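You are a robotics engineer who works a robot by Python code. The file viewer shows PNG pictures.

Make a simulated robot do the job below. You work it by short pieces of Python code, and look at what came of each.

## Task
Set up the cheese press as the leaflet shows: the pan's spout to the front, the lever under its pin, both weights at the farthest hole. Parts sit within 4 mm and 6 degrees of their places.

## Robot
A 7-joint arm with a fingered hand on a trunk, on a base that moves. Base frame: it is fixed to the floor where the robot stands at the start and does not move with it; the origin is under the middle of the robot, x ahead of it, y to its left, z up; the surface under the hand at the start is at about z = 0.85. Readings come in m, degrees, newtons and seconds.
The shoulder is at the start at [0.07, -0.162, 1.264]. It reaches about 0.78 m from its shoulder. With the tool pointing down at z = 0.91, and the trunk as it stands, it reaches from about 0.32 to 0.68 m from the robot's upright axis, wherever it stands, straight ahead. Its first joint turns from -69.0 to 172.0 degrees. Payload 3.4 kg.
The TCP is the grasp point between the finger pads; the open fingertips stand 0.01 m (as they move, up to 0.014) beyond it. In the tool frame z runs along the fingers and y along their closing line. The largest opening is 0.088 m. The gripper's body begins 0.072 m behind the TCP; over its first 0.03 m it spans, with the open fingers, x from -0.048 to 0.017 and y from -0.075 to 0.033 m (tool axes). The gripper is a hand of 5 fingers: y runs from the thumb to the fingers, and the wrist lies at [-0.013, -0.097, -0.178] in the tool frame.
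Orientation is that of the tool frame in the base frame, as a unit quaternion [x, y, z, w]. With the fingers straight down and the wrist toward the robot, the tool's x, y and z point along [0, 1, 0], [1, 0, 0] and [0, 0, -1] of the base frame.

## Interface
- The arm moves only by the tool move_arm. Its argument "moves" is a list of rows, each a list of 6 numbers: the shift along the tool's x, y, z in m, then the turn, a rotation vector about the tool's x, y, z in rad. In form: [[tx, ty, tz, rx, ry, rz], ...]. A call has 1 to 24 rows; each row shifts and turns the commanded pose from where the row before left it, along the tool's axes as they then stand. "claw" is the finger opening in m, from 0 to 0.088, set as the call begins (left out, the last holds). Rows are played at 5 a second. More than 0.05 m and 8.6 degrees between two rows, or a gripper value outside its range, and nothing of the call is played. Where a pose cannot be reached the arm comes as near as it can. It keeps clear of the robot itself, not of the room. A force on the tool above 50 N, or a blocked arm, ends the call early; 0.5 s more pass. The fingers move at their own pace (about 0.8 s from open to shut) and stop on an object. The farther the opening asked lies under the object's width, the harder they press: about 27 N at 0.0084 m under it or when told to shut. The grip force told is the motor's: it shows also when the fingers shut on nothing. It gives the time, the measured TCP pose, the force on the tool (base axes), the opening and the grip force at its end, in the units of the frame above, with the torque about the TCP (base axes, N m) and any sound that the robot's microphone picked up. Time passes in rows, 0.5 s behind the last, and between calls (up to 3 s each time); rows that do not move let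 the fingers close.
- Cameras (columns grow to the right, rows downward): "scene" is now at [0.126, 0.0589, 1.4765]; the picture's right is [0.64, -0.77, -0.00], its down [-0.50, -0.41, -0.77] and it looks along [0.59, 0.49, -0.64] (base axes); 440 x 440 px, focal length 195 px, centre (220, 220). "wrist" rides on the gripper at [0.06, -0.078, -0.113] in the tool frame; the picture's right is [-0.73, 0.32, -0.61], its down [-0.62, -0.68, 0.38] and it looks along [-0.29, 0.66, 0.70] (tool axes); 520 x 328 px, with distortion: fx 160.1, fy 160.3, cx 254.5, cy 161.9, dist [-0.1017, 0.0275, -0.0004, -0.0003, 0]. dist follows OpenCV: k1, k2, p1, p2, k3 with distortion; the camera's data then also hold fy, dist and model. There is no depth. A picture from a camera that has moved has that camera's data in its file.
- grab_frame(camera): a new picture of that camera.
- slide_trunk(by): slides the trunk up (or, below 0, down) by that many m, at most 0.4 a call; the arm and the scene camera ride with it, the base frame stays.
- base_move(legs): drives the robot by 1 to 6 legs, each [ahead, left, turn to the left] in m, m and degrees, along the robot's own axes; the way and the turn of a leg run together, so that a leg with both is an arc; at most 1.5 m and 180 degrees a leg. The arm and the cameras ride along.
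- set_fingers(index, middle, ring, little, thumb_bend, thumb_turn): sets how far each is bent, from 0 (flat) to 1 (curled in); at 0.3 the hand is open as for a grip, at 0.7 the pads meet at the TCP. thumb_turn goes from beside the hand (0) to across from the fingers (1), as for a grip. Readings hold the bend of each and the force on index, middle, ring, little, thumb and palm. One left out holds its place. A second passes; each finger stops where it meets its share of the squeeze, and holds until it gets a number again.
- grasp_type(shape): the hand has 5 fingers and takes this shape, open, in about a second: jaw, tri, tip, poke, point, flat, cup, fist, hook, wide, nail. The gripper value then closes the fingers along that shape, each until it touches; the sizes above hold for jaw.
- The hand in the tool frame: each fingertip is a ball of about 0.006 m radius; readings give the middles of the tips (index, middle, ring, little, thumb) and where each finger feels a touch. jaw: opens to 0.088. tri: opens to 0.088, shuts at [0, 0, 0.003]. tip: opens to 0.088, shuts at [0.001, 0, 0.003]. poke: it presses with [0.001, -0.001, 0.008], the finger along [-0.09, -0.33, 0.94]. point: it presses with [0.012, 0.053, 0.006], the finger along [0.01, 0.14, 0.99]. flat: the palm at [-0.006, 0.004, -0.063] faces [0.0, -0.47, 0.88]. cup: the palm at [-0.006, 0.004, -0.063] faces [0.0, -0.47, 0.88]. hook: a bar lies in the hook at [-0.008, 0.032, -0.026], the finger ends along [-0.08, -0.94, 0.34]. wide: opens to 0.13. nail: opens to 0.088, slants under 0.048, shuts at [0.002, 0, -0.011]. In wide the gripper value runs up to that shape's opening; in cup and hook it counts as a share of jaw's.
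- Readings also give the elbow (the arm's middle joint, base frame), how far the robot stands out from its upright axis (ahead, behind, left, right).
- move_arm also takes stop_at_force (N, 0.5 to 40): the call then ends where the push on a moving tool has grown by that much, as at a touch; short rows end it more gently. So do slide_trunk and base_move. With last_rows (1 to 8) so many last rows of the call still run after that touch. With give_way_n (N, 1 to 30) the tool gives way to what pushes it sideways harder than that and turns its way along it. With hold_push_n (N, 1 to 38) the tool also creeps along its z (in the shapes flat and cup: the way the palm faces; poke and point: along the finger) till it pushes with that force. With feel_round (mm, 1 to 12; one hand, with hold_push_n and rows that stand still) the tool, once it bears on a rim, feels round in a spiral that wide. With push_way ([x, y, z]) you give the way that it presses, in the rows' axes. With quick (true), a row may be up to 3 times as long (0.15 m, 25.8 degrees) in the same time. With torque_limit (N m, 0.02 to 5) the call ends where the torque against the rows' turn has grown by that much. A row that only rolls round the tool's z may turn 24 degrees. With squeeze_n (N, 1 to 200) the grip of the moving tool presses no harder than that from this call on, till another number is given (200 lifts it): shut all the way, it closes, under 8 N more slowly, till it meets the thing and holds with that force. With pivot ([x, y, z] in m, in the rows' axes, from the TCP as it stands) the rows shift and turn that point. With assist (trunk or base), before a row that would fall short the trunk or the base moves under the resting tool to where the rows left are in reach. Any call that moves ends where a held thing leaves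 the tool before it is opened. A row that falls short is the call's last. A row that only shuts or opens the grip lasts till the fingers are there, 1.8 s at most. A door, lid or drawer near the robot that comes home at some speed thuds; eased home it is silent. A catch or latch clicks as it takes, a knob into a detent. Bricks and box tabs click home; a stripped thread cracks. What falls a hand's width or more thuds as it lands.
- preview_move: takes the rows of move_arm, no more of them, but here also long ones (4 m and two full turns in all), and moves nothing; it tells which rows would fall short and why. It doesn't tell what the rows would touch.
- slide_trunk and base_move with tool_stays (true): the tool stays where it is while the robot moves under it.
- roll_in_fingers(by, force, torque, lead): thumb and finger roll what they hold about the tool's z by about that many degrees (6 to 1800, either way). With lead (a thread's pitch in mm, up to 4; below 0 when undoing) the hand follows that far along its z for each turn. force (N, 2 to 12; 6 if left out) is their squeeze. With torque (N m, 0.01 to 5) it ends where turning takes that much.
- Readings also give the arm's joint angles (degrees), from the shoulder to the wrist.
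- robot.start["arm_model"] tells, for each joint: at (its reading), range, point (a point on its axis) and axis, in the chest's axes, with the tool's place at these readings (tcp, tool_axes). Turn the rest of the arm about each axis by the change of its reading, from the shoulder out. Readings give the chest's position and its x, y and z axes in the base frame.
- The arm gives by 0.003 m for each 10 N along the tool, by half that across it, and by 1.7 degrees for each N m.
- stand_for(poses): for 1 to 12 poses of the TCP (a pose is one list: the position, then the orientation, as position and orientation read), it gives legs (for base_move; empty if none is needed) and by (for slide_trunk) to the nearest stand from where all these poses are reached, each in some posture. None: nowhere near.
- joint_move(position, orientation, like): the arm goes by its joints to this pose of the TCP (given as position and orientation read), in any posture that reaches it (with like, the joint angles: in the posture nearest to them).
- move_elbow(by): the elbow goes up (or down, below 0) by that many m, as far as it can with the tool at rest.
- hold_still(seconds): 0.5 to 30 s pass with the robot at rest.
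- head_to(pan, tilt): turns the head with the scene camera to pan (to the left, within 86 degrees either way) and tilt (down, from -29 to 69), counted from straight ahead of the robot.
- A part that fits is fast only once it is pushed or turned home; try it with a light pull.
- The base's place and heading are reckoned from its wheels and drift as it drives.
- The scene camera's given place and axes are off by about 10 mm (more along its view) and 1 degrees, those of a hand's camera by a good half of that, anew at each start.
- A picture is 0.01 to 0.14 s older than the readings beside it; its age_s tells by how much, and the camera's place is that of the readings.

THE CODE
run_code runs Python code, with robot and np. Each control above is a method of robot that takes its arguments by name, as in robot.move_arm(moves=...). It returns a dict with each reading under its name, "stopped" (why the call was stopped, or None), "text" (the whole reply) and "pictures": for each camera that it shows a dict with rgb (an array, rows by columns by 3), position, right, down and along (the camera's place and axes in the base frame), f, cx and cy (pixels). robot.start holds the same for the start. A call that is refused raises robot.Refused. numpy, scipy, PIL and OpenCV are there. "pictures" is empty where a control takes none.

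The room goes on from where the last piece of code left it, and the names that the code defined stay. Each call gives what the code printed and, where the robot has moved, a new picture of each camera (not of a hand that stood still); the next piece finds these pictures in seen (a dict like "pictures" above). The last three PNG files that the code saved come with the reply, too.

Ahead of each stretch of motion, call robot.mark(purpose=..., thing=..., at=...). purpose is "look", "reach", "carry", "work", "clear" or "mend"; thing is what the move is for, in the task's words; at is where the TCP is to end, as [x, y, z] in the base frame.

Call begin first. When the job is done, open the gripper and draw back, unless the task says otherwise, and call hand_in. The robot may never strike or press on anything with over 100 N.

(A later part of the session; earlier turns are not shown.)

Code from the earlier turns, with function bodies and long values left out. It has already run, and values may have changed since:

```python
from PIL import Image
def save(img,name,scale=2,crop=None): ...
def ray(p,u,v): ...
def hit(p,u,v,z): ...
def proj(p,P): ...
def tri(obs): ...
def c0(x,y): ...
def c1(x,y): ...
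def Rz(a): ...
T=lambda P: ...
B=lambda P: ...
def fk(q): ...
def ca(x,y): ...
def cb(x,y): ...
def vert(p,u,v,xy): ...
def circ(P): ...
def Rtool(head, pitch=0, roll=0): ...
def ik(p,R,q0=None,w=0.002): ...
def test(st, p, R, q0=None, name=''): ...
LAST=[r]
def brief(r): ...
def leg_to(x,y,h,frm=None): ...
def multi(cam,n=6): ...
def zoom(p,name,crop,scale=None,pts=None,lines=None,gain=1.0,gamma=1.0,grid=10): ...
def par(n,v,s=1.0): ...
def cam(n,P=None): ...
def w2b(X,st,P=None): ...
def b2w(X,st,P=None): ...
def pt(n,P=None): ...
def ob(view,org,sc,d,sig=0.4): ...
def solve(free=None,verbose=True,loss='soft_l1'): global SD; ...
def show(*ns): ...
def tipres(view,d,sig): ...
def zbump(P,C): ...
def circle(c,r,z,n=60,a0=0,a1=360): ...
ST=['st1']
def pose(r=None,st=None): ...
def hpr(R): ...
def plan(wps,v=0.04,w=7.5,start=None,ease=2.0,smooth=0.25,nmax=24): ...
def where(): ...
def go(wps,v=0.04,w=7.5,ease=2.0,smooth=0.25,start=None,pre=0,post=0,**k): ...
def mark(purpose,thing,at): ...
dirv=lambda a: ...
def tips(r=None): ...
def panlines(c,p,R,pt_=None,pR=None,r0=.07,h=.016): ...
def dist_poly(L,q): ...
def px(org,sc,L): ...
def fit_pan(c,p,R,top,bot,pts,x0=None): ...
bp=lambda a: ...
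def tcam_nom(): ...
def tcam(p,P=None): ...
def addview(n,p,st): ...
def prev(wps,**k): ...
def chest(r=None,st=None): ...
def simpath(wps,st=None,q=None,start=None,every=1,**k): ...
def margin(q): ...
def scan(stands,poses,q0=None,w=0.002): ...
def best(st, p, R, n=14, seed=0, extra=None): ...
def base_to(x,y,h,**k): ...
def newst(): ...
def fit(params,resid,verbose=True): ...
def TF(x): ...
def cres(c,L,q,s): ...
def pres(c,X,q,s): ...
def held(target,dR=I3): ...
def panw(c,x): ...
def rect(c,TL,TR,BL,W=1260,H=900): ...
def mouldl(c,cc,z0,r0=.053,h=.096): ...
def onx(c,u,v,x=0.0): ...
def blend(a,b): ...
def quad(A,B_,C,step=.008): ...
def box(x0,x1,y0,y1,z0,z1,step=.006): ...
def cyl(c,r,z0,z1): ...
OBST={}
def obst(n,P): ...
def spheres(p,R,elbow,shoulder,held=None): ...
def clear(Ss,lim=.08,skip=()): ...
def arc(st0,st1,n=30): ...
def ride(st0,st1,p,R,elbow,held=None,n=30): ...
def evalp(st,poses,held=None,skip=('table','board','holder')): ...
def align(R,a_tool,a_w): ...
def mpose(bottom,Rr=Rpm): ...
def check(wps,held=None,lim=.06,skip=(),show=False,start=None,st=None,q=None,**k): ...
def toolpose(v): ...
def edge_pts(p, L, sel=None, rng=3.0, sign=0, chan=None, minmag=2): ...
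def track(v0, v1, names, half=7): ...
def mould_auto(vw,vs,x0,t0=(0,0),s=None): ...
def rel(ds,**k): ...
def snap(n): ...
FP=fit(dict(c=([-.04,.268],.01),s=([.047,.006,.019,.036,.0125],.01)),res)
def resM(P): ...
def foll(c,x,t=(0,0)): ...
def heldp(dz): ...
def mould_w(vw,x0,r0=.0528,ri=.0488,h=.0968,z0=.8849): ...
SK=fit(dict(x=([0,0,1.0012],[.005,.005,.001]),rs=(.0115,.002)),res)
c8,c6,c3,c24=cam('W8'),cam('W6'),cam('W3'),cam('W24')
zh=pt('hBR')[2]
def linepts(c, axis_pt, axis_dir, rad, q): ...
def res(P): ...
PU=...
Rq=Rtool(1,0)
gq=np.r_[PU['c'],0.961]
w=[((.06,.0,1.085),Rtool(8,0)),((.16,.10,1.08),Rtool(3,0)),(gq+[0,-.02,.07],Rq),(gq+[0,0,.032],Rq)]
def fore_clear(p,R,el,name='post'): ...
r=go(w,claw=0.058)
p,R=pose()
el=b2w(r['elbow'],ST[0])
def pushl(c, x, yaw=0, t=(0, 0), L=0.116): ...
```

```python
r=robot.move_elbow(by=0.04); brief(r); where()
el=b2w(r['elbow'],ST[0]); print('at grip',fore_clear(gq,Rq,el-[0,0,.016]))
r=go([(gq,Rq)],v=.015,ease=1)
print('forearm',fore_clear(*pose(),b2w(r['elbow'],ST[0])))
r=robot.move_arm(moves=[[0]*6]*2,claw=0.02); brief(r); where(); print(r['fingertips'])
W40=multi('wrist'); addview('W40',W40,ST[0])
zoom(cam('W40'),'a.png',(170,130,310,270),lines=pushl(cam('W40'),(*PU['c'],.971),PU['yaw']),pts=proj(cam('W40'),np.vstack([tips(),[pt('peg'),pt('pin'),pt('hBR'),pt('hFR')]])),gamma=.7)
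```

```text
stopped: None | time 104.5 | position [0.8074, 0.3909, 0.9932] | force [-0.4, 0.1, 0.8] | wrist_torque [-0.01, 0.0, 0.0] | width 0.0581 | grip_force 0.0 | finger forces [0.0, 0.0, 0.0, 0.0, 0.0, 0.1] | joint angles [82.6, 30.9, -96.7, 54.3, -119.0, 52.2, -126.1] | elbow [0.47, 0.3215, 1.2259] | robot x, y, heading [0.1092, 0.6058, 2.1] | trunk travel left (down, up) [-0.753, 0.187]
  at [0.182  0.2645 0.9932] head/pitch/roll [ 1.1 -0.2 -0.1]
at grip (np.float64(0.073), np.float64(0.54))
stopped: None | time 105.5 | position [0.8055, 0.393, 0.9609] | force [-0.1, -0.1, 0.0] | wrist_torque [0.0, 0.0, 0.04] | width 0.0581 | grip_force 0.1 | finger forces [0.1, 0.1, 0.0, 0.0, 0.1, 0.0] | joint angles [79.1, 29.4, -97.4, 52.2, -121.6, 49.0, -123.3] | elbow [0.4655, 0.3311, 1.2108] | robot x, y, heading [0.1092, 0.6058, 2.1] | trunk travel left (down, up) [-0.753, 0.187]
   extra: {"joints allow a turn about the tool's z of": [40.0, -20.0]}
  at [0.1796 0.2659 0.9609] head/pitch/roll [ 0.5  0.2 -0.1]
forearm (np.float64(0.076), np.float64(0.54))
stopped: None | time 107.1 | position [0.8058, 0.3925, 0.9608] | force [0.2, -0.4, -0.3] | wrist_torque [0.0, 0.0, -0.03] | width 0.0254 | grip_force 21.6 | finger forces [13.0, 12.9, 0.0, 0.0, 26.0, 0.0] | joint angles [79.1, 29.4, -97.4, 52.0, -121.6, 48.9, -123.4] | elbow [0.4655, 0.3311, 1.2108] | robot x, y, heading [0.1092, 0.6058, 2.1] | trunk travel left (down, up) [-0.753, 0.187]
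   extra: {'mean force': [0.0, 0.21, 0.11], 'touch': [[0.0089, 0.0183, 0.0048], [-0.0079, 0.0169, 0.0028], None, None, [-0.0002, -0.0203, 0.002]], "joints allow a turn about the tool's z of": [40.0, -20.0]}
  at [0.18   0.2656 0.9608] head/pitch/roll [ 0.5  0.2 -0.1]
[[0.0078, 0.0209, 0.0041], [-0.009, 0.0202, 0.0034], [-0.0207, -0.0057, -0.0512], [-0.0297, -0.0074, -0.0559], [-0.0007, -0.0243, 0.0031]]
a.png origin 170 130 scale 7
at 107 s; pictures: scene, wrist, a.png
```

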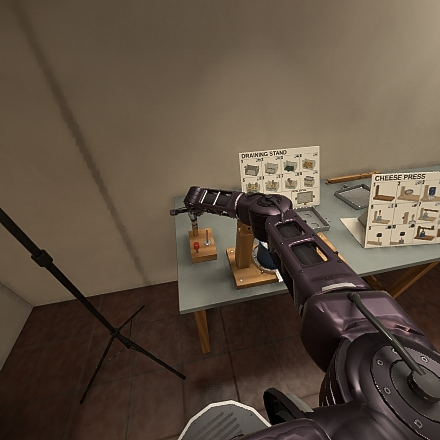

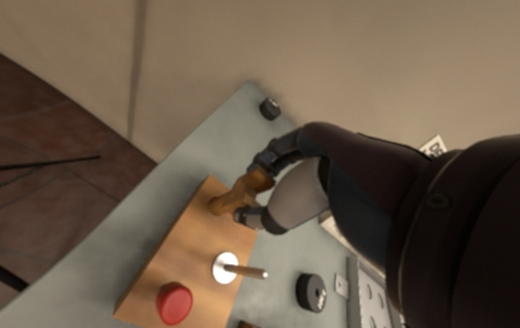

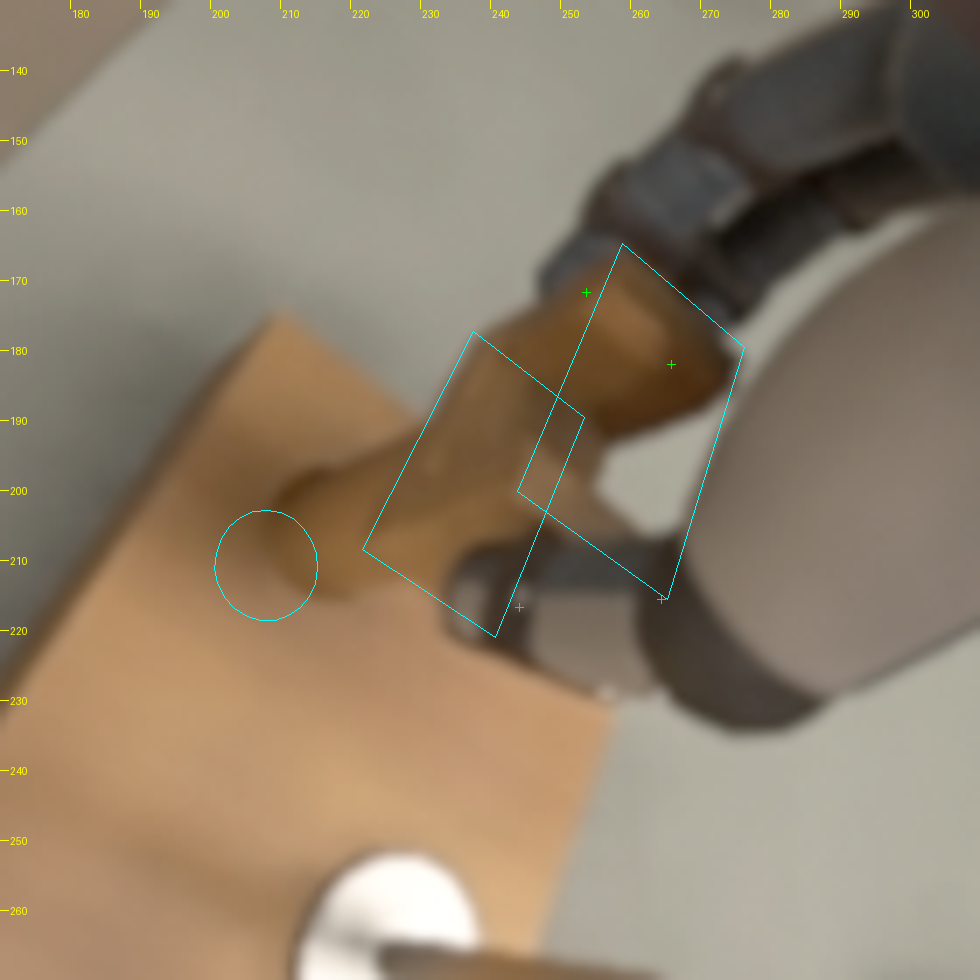

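```python
import inspect
print(pose()); print(where())
print(list(OBST.keys()))
print(PU, SK, FP)
print(LAST[0]['text'])
```

```text
(array([0.18  , 0.2656, 0.9608]), array([[-0.0094,  1.    ,  0.0032],
       [ 1.    ,  0.0094, -0.0024],
       [-0.0024,  0.0032, -1.    ]]))
  at [0.18   0.2656 0.9608] head/pitch/roll [ 0.5  0.2 -0.1]
None
['cheese leaflet', 'drain leaflet', 'post', 'box', 'cups', 'wall', 'pusher', 'peg', 'pin', 'holder', 'board', 'table', 'tray', 'tray2', 'mould']
{'c': array([0.18  , 0.2662]), 'yaw': np.float64(1.145334662684654), 's': array([0.0193, 0.0117, 0.0101, 0.9709, 0.9344, 0.9467]), 'r': np.float64(0.011186985241023432), 'hc': array([0.1789, 0.2645]), 'rh': np.float64(0.012092804587108982)} {'x': array([0.0007, 0.0006, 1.0023]), 'rs': np.float64(0.011004747896316372)} {'c': array([-0.0412,  0.2669]), 's': array([0.0488, 0.0112, 0.0195, 0.0472, 0.0115])}
time: 107.1
position: [0.8058, 0.3925, 0.9608]
orientation: [0.797, 0.604, 0.0, 0.002]
force: [0.2, -0.4, -0.3]
mean force: [0.0, 0.21, 0.11]
wrist_torque: [0.0, 0.0, -0.03]
width: 0.0254
grip_force: 21.6
shape: tri
bend: [0.56, 0.57, 0.99, 1.0, 0.55, 1.0]
finger forces: [13.0, 12.9, 0.0, 0.0, 26.0, 0.0]
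fingertips: [[0.0078, 0.0209, 0.0041], [-0.009, 0.0202, 0.0034], [-0.0207, -0.0057, -0.0512], [-0.0297, -0.0074, -0.0559], [-0.0007, -0.0243, 0.0031]]
touch: [[0.0089, 0.0183, 0.0048], [-0.0079, 0.0169, 0.0028], -, -, [-0.0002, -0.0203, 0.002]]
joint angles: [79.1, 29.4, -97.4, 52.0, -121.6, 48.9, -123.4]
elbow: [0.4655, 0.3311, 1.2108]
joints allow a turn about the tool's z of: [40.0, -20.0]
trunk travel left (down, up): [-0.753, 0.187]
robot x, y, heading: [0.1092, 0.6058, 2.1]
stands out: [0.736, 0.261, 0.261, 0.355]
chest position: [0.1127, 0.604, 1.2675]
chest axes: [[0.9994, 0.0341, -0.0014], [-0.0341, 0.9994, 0.0017], [0.0014, -0.0016, 1.0]]
head pan, tilt: [-30.1, 41.9]
at 107 s; pictures: none, as the robot has not moved
```

```python
snap(41)
zoom(S41,'a.png',(0,0,440,440),scale=2,grid=40)
zoom(W41,'b.png',(0,0,520,328),scale=2,grid=40)
```

```text
a.png origin 0 0 scale 2
b.png origin 0 0 scale 2
at 107 s; pictures: a.png, b.png
```

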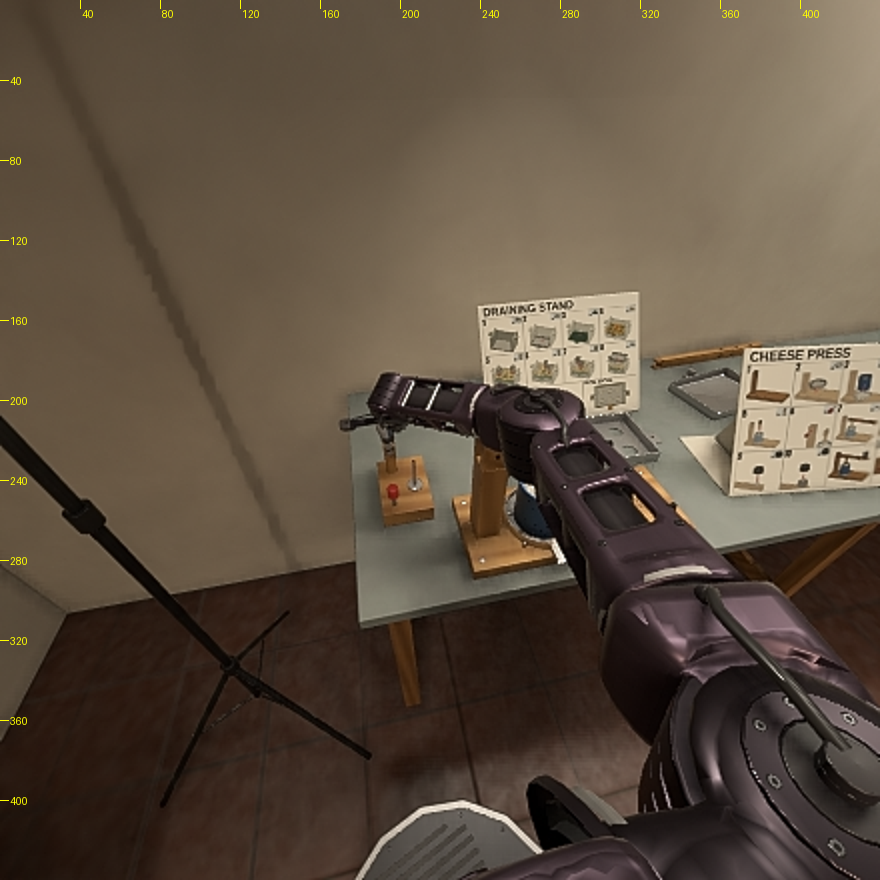

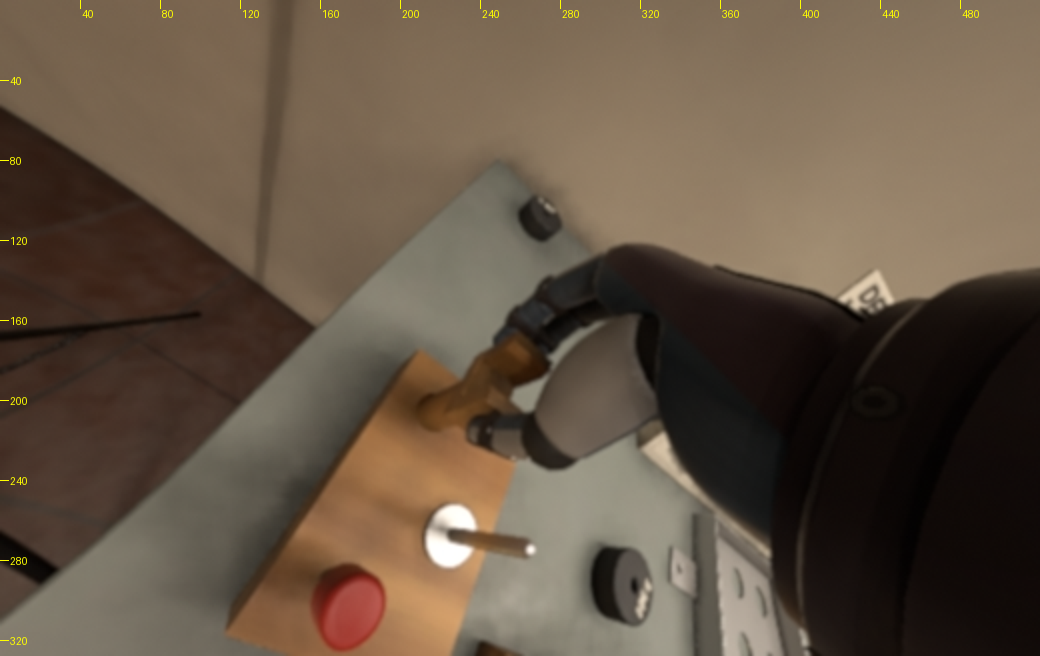

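```python
heldP=np.array([[0,0,z,.012] for z in np.linspace(0,.095,6)])
p0,R0=pose()
RP=Rtool(0.3)
wps=[(p0+[0,0,.05],None,.02),((.175,.24,1.08),RP),((.13,.10,1.135),RP),((.06,.01,1.135),RP),((.001,.001,1.125),RP,.03)]
q=check(wps,held=heldP,skip=('pusher','holder'),show=True)
prev(wps)
```

```text
[  80.   30.  -98.   52. -121.   49. -124.] 0.0 [-0.13  0.11  1.21]
[  81.   31.  -98.   54. -120.   51. -124.] 0.0 [-0.12  0.1   1.22]
[  84.   32.  -98.   57. -119.   53. -124.] 0.0 [-0.12  0.1   1.24]
[  87.   35.  -98.   60. -117.   56. -125.] 0.0 [-0.13  0.09  1.25]
[  91.   38.  -98.   64. -115.   59. -127.] 0.0 [-0.13  0.07  1.27]
[  94.   43.  -98.   69. -113.   61. -128.] 0.0 [-0.14  0.04  1.28]
[  97.   50.  -99.   75. -112.   62. -130.] 0.0 [-0.15  0.01  1.29]
[ 100.   56. -100.   79. -111.   62. -132.] 0.0 [-0.17 -0.02  1.3 ]
[ 102.   62. -100.   83. -109.   63. -136.] 0.0 [-0.19 -0.05  1.3 ]
[ 104.   68. -101.   87. -109.   64. -138.] 0.0 [-0.21 -0.07  1.3 ]
[ 106.   75. -101.   93. -108.   64. -140.] 0.0 [-0.24 -0.1   1.29]
[ 107.   82. -101.   98. -109.   65. -142.] 0.0 [-0.27 -0.12  1.28]
[ 107.   87. -100.  104. -109.   67. -142.] 0.0 [-0.29 -0.13  1.28]
[ 107.   92.  -99.  110. -110.   68. -141.] 0.0 [-0.31 -0.14  1.27]
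[ 106.   93.  -98.  111. -111.   68. -140.] 0.0 [-0.32 -0.15  1.27]
clear {'post': (0.026, 'step', 0, 'sphere', 16), 'peg': (0.038, 'step', 4, 'sphere', 32), 'table': (0.008, 'step', 0, 'sphere', 32), 'mould': (0.019, 'step', 13, 'sphere', 32)} end q [ 106.   93.  -98.  111. -111.   68. -140.] elbow [-0.32 -0.15  1.27]
15 rows: every row is in reach
at 107 s; pictures: scene, wrist
```

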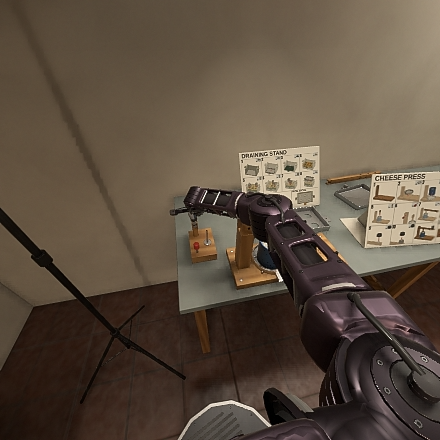

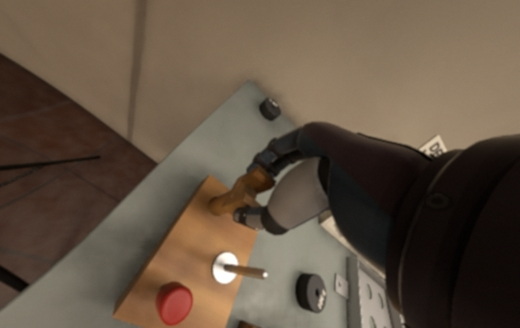

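```python
mark("carry","pusher",(0.0007,0.0006,1.07))
wps=[(p0+[0,0,.05],None,.018),((.175,.24,1.08),RP),((.13,.10,1.14),RP),((.06,.01,1.14),RP),((.001,.001,1.13),RP,.03)]
r=go(wps,post=1)
print(r['touch'],r['fingertips'])
snap(42)
zoom(S42,'a.png',(200,130,340,290),lines=pushl(cam('S42'),pose()[0]+[0,0,.01]))
zoom(W42,'b.png',(150,120,350,280),lines=pushl(cam('W42'),pose()[0]+[0,0,.01])+foll(cam('W42'),(0.0007,0.0006,1.0023-FP['s'][3])))
```

```text
stopped: None | time 111.5 | position [0.5596, 0.1877, 1.1301] | force [0.2, 0.0, -0.1] | wrist_torque [-0.04, -0.02, 0.03] | width 0.0268 | grip_force 22.0 | finger forces [10.2, 11.3, 0.0, 0.1, 21.5, 0.0] | joint angles [97.4, 92.1, -88.7, 111.6, -110.0, 69.0, -140.1] | elbow [0.2135, 0.1362, 1.2696] | robot x, y, heading [0.1092, 0.6058, 2.1] | trunk travel left (down, up) [-0.753, 0.187]
   extra: {'touch': [[0.0077, 0.0173, 0.0032], [-0.0056, 0.0168, 0.003], None, None, [0.0005, -0.0208, 0.0018]], "joints allow a turn about the tool's z of": [20.0, -20.0]}
  at [0.0008 0.0001 1.1301] head/pitch/roll [ 0.7 -0.1  0.1]
[[0.0077, 0.0173, 0.0032], [-0.0056, 0.0168, 0.003], None, None, [0.0005, -0.0208, 0.0018]] [[0.0082, 0.0203, 0.0028], [-0.0061, 0.0212, 0.0033], [-0.0221, -0.0041, -0.0552], [-0.0312, -0.0047, -0.0589], [0.0001, -0.0239, 0.0029]]
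a.png origin 200 130 scale 6
b.png origin 150 120 scale 6
at 111 s; pictures: scene, wrist, a.png, b.png
```

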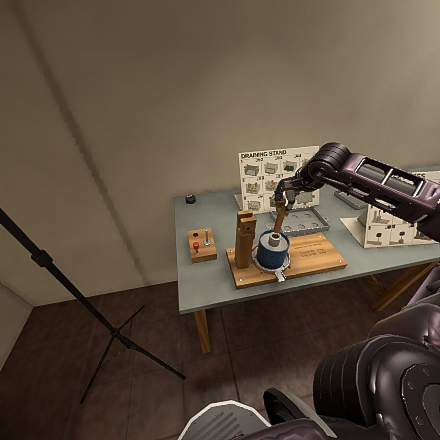

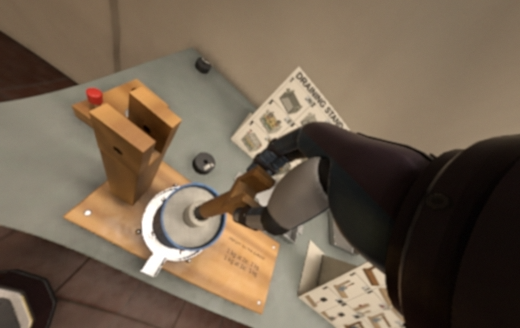

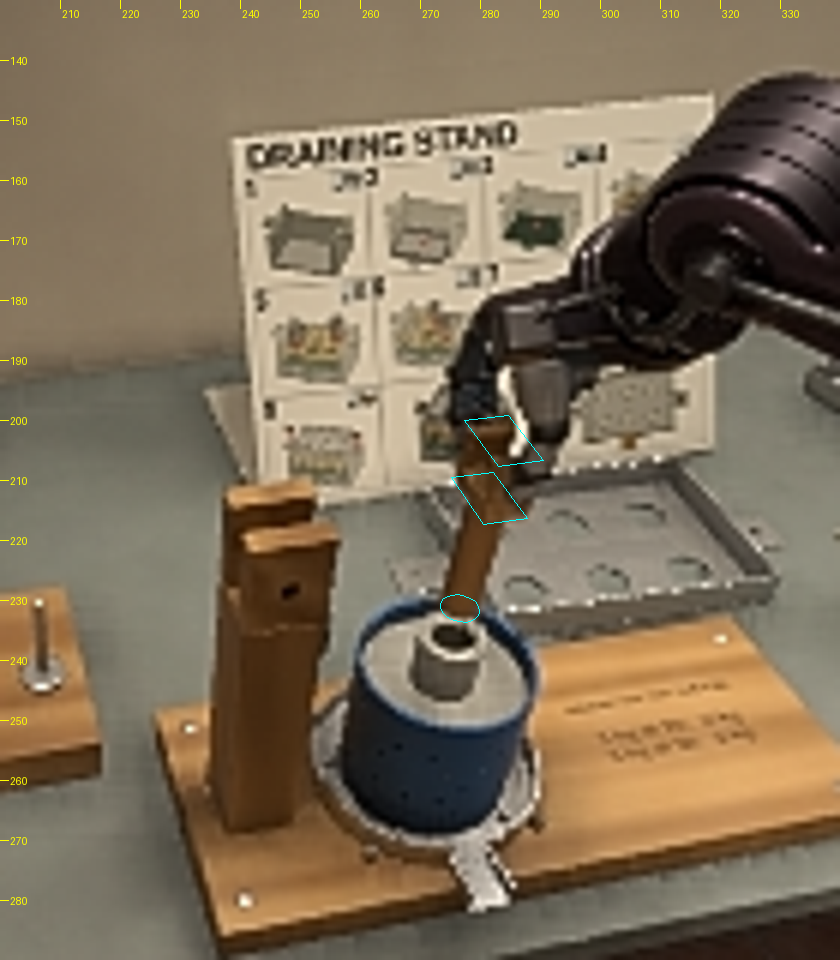

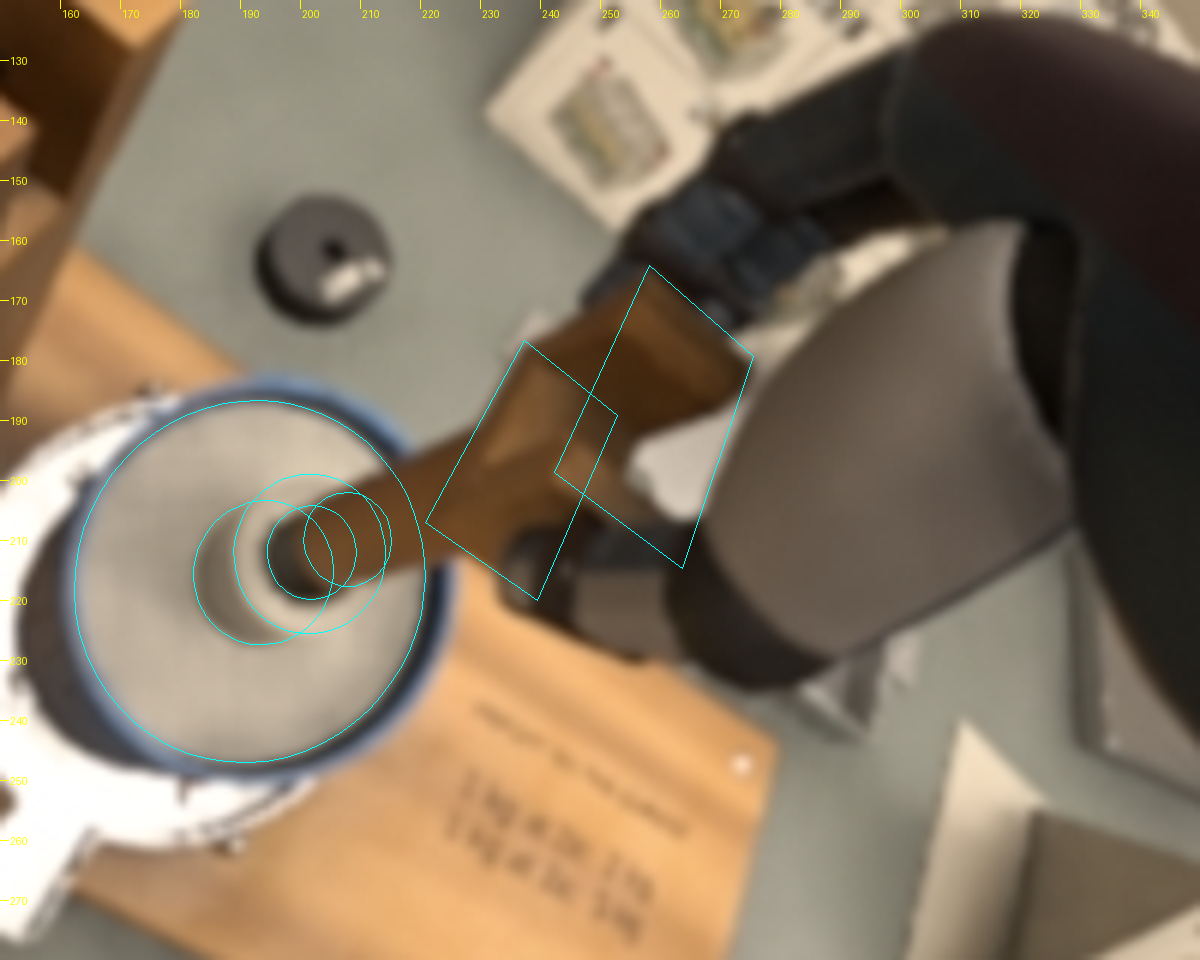

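```python
zoom(S42,'a.png',(262,195,297,255),scale=18,gamma=.8)
zoom(W42,'b.png',(178,180,238,235),scale=18,gamma=.7)
zoom(W42,'c.png',(178,180,238,235),scale=18,gamma=.7,lines=pushl(cam('W42'),pose()[0]+[0,0,.01])+foll(cam('W42'),(0.0007,0.0006,1.0023-FP['s'][3])))
```

```text
a.png origin 262 195 scale 18
b.png origin 178 180 scale 18
c.png origin 178 180 scale 18
at 111 s; pictures: a.png, b.png, c.png
```

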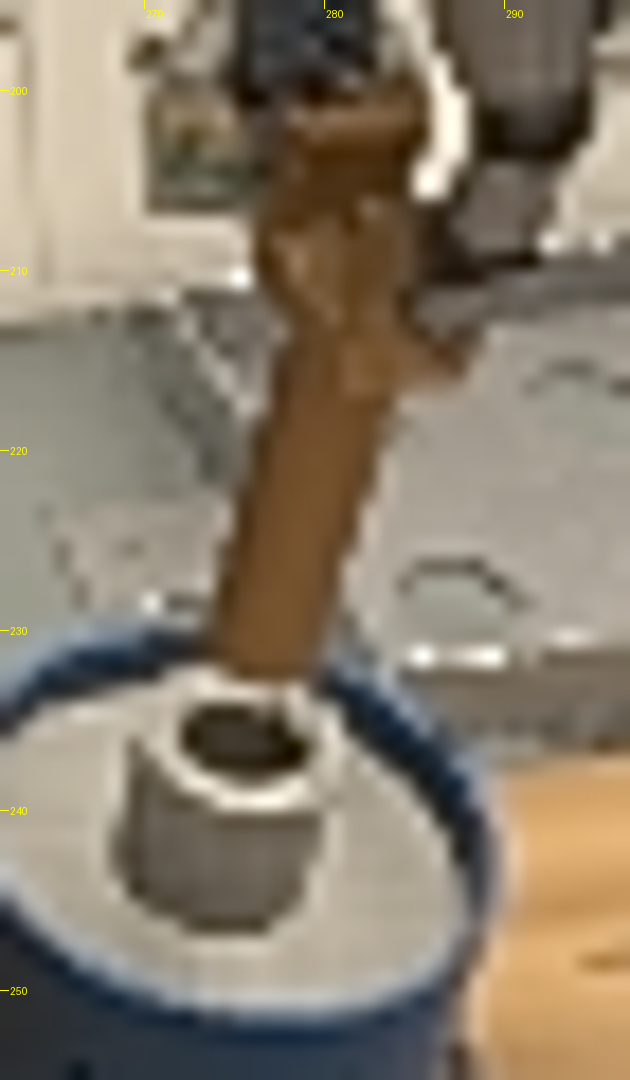

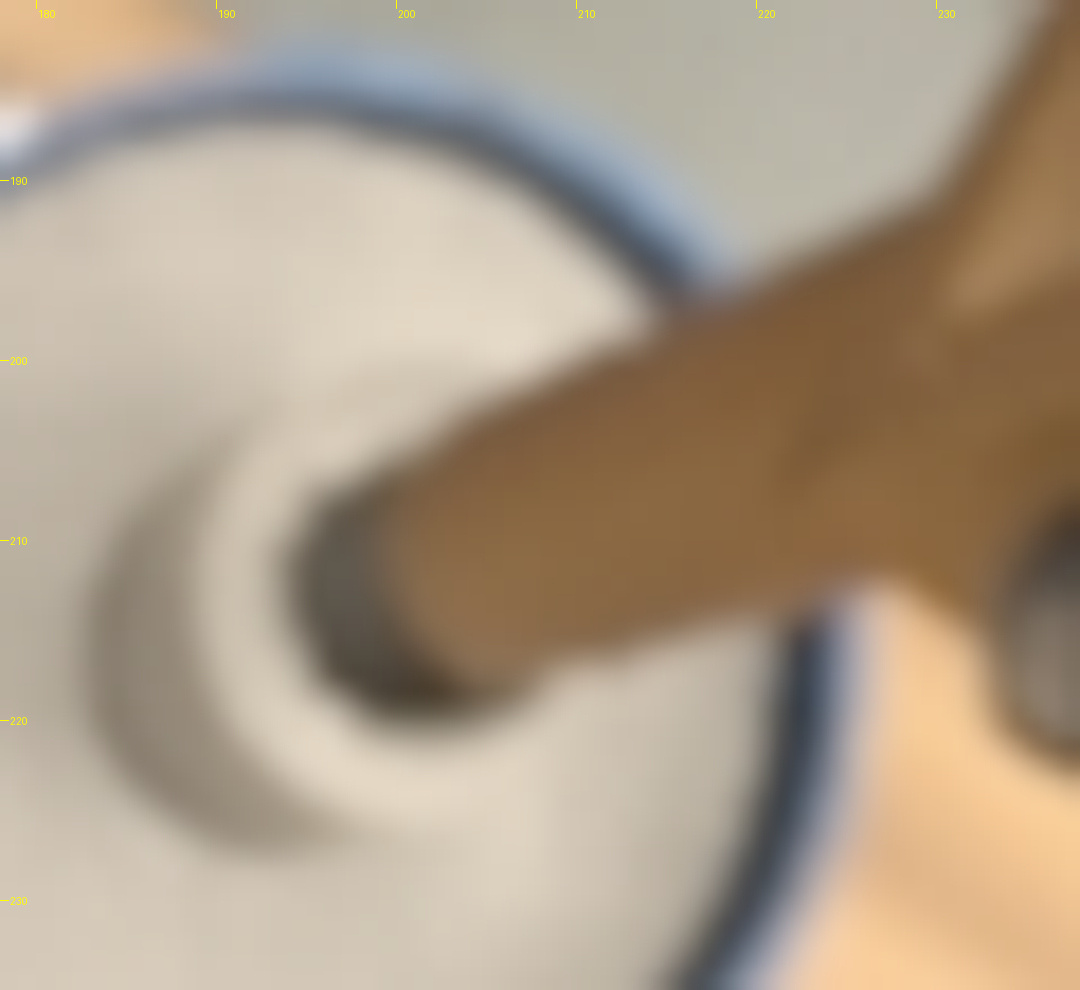

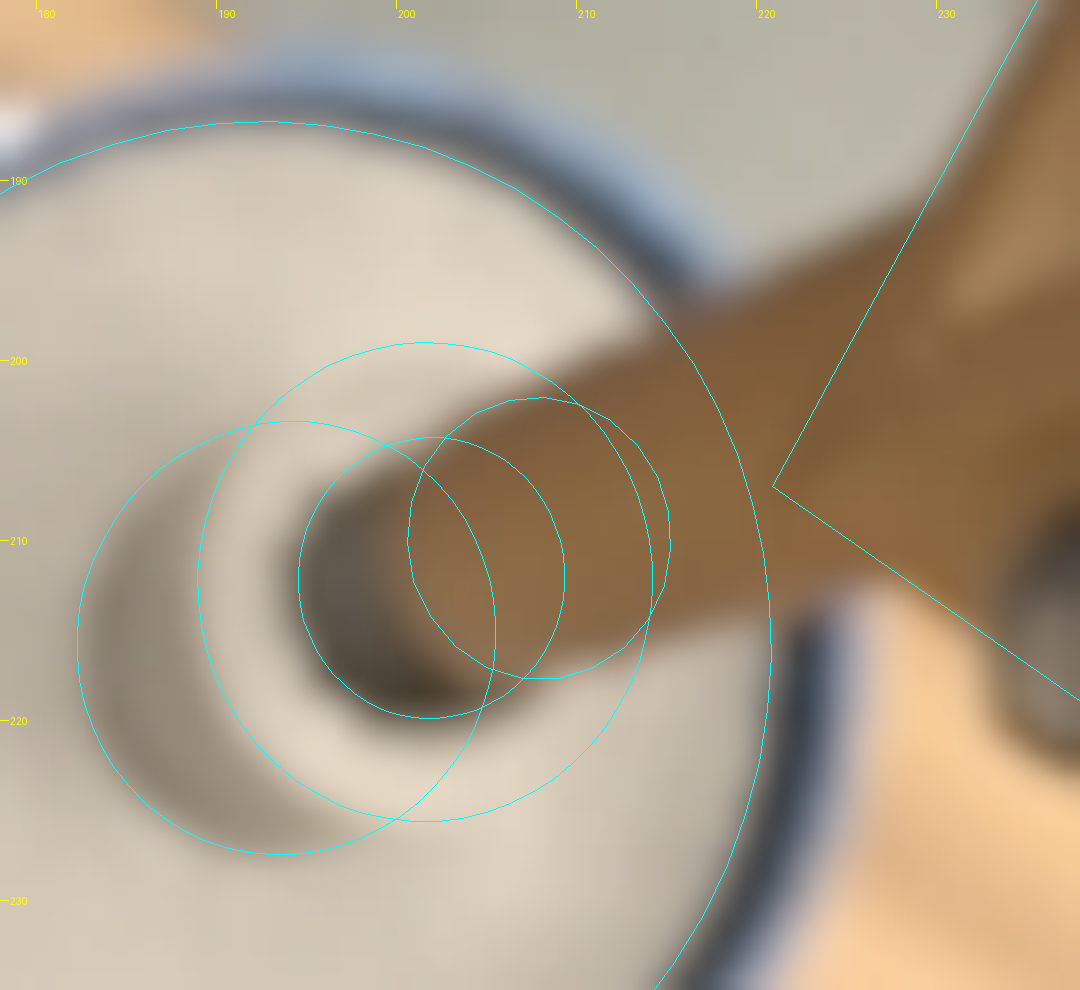

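```python
from scipy.spatial import ConvexHull
def hull(c,P):
    q=proj(c,P); h=ConvexHull(q); return q[np.r_[h.vertices,h.vertices[0]]]
def cylP(a,b,r,n=40):
    a=np.array(a,float); b=np.array(b,float); d=(b-a)/np.linalg.norm(b-a); u=np.cross(d,[.3,.5,.81]); u/=np.linalg.norm(u); v=np.cross(d,u)
    t=np.linspace(0,2*np.pi,n,endpoint=False)[:,None]; C=r*(np.cos(t)*u+np.sin(t)*v); return np.vstack([a+C,b+C])
cS,cW=cam('S42'),cam('W42')
wt=px((178,180),18,[(378,540),(385,590),(410,640),(450,675),(500,688),(400,490),(480,410),(620,345),(760,280),(900,215),(560,662),(660,645),(760,622),(850,592)])
s_t=px((262,195),18,[(212,655),(240,675),(280,682),(315,668),(222,580),(245,480),(265,400),(335,610),(360,500),(385,410)])
ws=px((178,180),18,[(285,575),(300,640),(350,715),(420,738),(500,720),(310,505)])
ss=px((262,195),18,[(180,735),(245,702),(312,745),(250,775)])
p,R=pose()
def res(P):
    C=cylP(P['tip'],P['top'].tolist()+[p[2]],P['r'])
    return [dist_poly(hull(cW,C),wt)/.4,dist_poly(hull(cS,C),s_t)/.35,cres(cW,circle(P['s'][:2],P['rs'],P['s'][2]),ws,.4),cres(cS,circle(P['s'][:2],P['rs'],P['s'][2]),ss,.35)]
P=fit({'tip':(p-[0,0,.106],[.005,.005,.01]),'top':(p[:2]-[.001,0],.001),'r':(.0108,.001),'s':([.0007,.0006,1.0023],[.003,.003,.001]),'rs':(.012,.001)},res)
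print(p, P['tip']-p, P['s']-P['tip'])
```

```text
tip [-0.0039  0.0038  1.0315] +- [0.0006 0.0005 0.0014]
  top [-0.0004 -0.    ] +- [0.0009 0.0007]
  r 0.0101 +- 0.0002
  s [-0.0002  0.0003  1.0025] +- [0.0007 0.0004 0.0009]
  rs 0.0122 +- 0.0004
  res [[-0.2, -0.1, -0.2, -0.4, -0.2, 1.2, -0.1, -0.0, 0.1, 0.3, 1.9, 0.1, -1.0, -0.6], [-0.2, 0.1, 0.3, 0.2, -0.0, -0.5, -0.7, -0.1, 0.9, 1.1], [0.5, -0.5, 0.2, -0.0, 0.3, 0.3], [-0.1, -1.1, 0.3, -1.8]]
[0.0008 0.0001 1.1301] [-0.0048  0.0037 -0.0986] [ 0.0038 -0.0035 -0.029 ]
at 111 s; pictures: none, as the robot has not moved
```

```python
def side(views,name,crop,scale,gamma=.6,lines=None):
    ims=[]
    for i,v in enumerate(views):
        zoom(v,'tmp%d.png'%i,crop,scale=scale,gamma=gamma,lines=None if lines is None else lines[i]); ims.append(Image.open('tmp%d.png'%i).copy())
    Wd=sum(i.width for i in ims); im=Image.new('RGB',(Wd,ims[0].height)); x=0
    for i in ims: im.paste(i,(x,0)); x+=i.width
    im.save(name)
zoom(W41,'a.png',(190,155,290,235),scale=11,gamma=.6,lines=pushl(cam('W41'),toolpose('W41')[0]+[0,0,.01]))
zoom(W42,'b.png',(190,155,290,235),scale=11,gamma=.6,lines=pushl(cam('W42'),toolpose('W42')[0]+[0,0,.01]))
```

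```text
a.png origin 190 155 scale 11
b.png origin 190 155 scale 11
at 111 s; pictures: a.png, b.png
```

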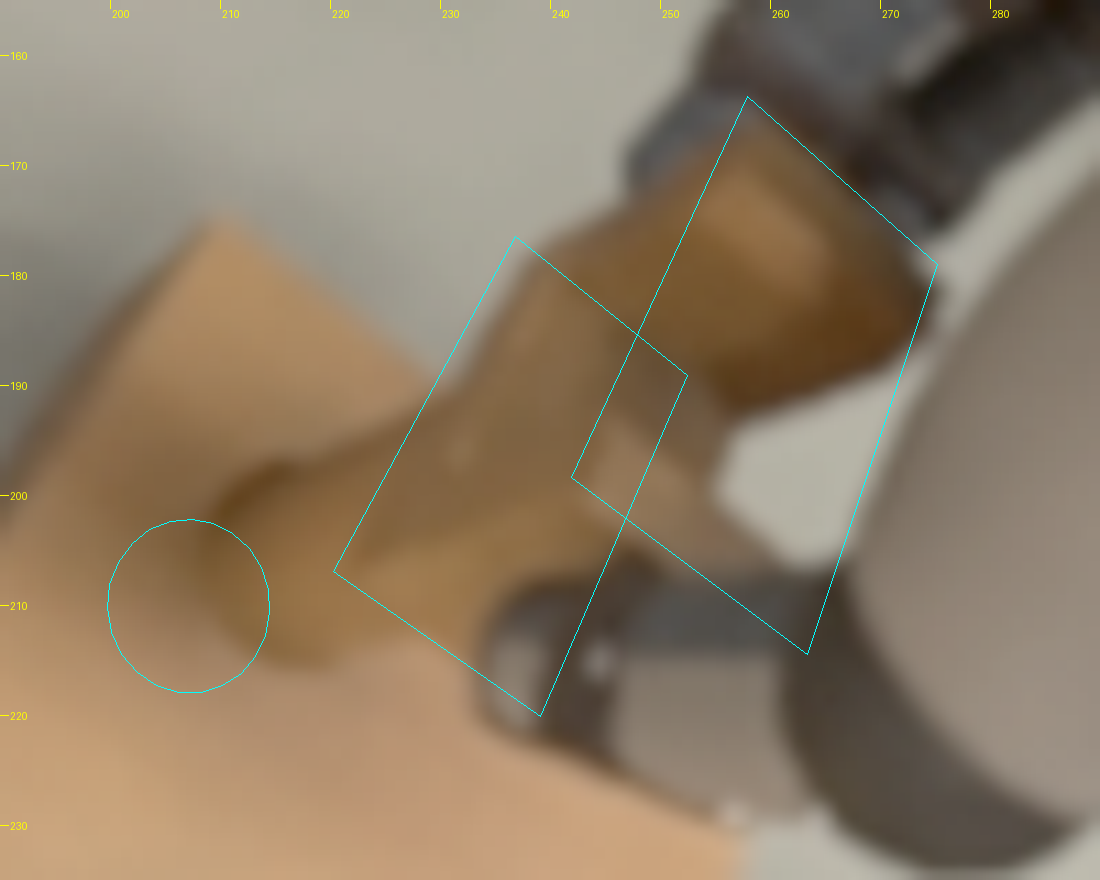

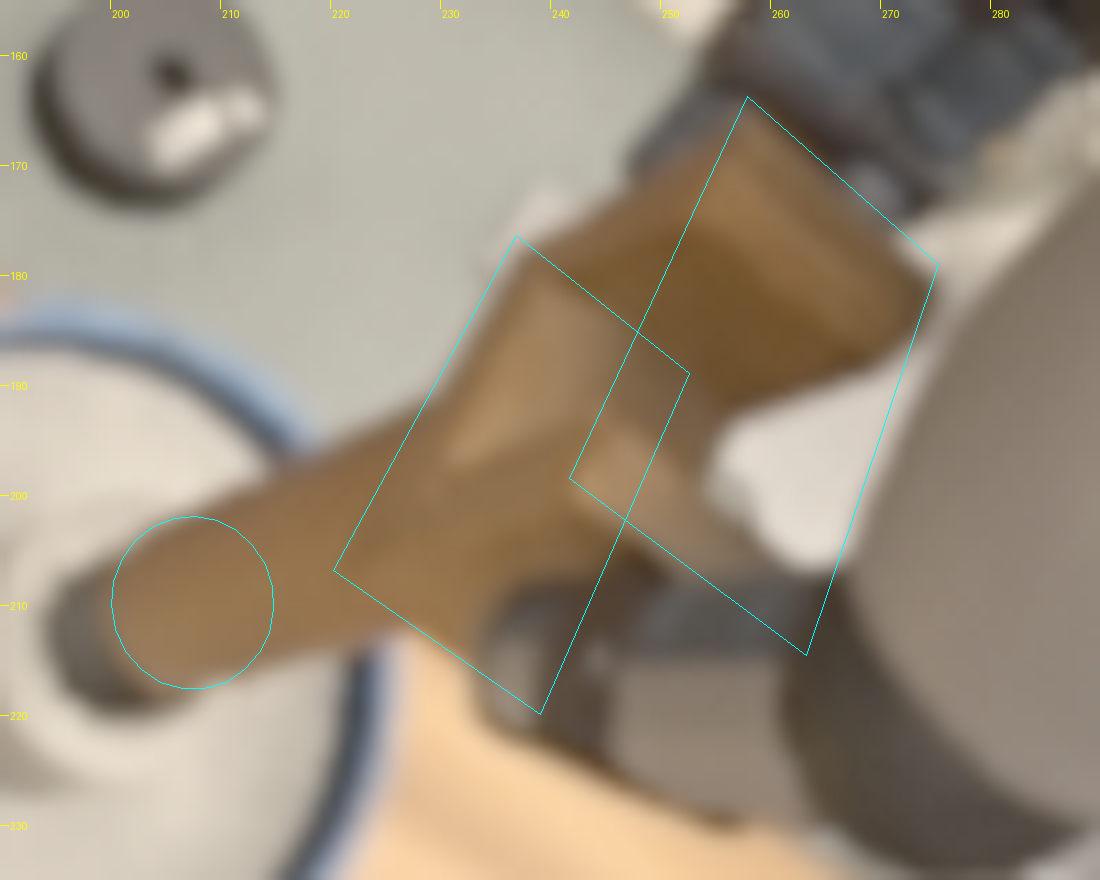

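```python
c41=cam('W41'); p41,R41=toolpose('W41'); p42,R42=toolpose('W42')
hq=px((190,155),11,[(197,560),(205,610),(245,652),(300,668),(215,500),(260,468)])
def res2(P):
    tipw=p42+R42@P['tip']; topw=p42+R42@np.r_[P['top'],0]
    C=cylP(tipw,topw,P['r'])
    a=p41+R41@P['tip']; b=p41+R41@np.r_[P['top'],0]; h=a+(b-a)*(0.8825-a[2])/(b[2]-a[2])
    return [dist_poly(hull(cW,C),wt)/.4,dist_poly(hull(cS,C),s_t)/.5,cres(c41,circle(P['h'],P['rh'],.8825),hq,.5),(h[:2]-P['h'])/.0008]
P2=fit({'tip':([0,0,.106],[.005,.005,.01]),'top':([0,-.001],.001),'r':(.0108,.001),'h':([.179,.265],.005),'rh':(.012,.0005)},res2)
print(p41,p42,R42@P2['tip'])
zoom(S42,'a.png',(180,220,225,270),scale=18,gamma=.8,lines=[proj(cS,circle(P2['h'],P2['rh'],.8825))])
```

```text
tip [ 0.0014 -0.0022  0.1042] +- [0.0007 0.0008 0.0024]
  top [-0.0009 -0.001 ] +- [0.0007 0.0009]
  r 0.0103 +- 0.0002
  h [0.1803 0.2675] +- [0.0005 0.0005]
  rh 0.0114 +- 0.0004
  res [[-0.6, -0.4, -0.6, -0.7, -0.4, 0.8, -0.2, -0.0, 0.2, 0.4, 1.9, 0.1, -0.8, -0.3], [0.7, 1.5, 1.6, 0.5, -0.0, -0.3, -0.4, 0.1, 0.9, 1.0], [-0.7, -0.2, -0.6, 0.1, -0.1, 0.2], [-2.0, 1.1]]
[0.1803 0.2676 0.9605] [0.0004 0.0009 1.1307] [-0.0024  0.0015 -0.1042]
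a.png origin 180 220 scale 18
at 111 s; pictures: a.png
```

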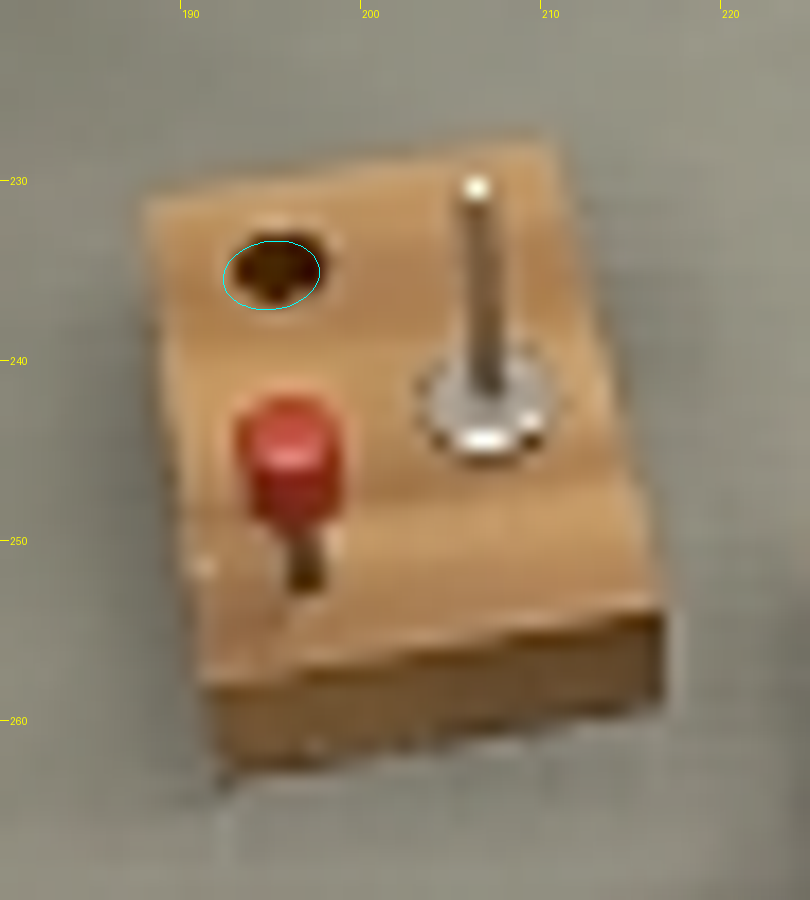

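```python
p,R=pose()
tgt=p+[.0013,-.0013,0]
r=go([((tgt[0],tgt[1],1.112),Rtool(0.3)),((tgt[0],tgt[1],1.064),None)],v=.005,ease=1,smooth=.1,stop_at_force=4)
print(r['touch'])
snap(43)
zoom(S43,'a.png',(220,170,320,290),scale=9,gamma=.8)
zoom(W43,'b.png',(150,130,330,280),gamma=.7)
```

```text
stopped: stopped in row 13: the force on the tool changed by as much as was asked; the commanded pose now lies on the row's line, as far along as the tool got | time 114.5 | position [0.5605, 0.1871, 1.0781] | force [-0.1, 0.6, 0.7] | wrist_torque [0.0, 0.02, 0.01] | width 0.0274 | grip_force 22.9 | finger forces [11.8, 12.3, 0.1, 0.1, 24.2, 0.0] | joint angles [90.9, 92.7, -93.1, 112.0, -116.2, 59.4, -135.3] | elbow [0.2107, 0.1377, 1.263] | robot x, y, heading [0.1092, 0.6058, 2.1] | trunk travel left (down, up) [-0.754, 0.186]
   extra: {'touch': [[0.0068, 0.0173, 0.0027], [-0.0073, 0.0165, 0.0023], None, None, [0.0018, -0.0216, 0.0014]], "joints allow a turn about the tool's z of": [30.0, -20.0], 'stopped in row 13': "the force on the tool changed by as much as was asked; the commanded pose now lies on the row's line, as far along as the tool got"}
  at [ 0.0019 -0.0002  1.0781] head/pitch/roll [ 0.1  0.3 -0. ]
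[[0.0068, 0.0173, 0.0027], [-0.0073, 0.0165, 0.0023], None, None, [0.0018, -0.0216, 0.0014]]
a.png origin 220 170 scale 9
b.png origin 150 130 scale 7
at 114 s; pictures: scene, wrist, a.png, b.png
```

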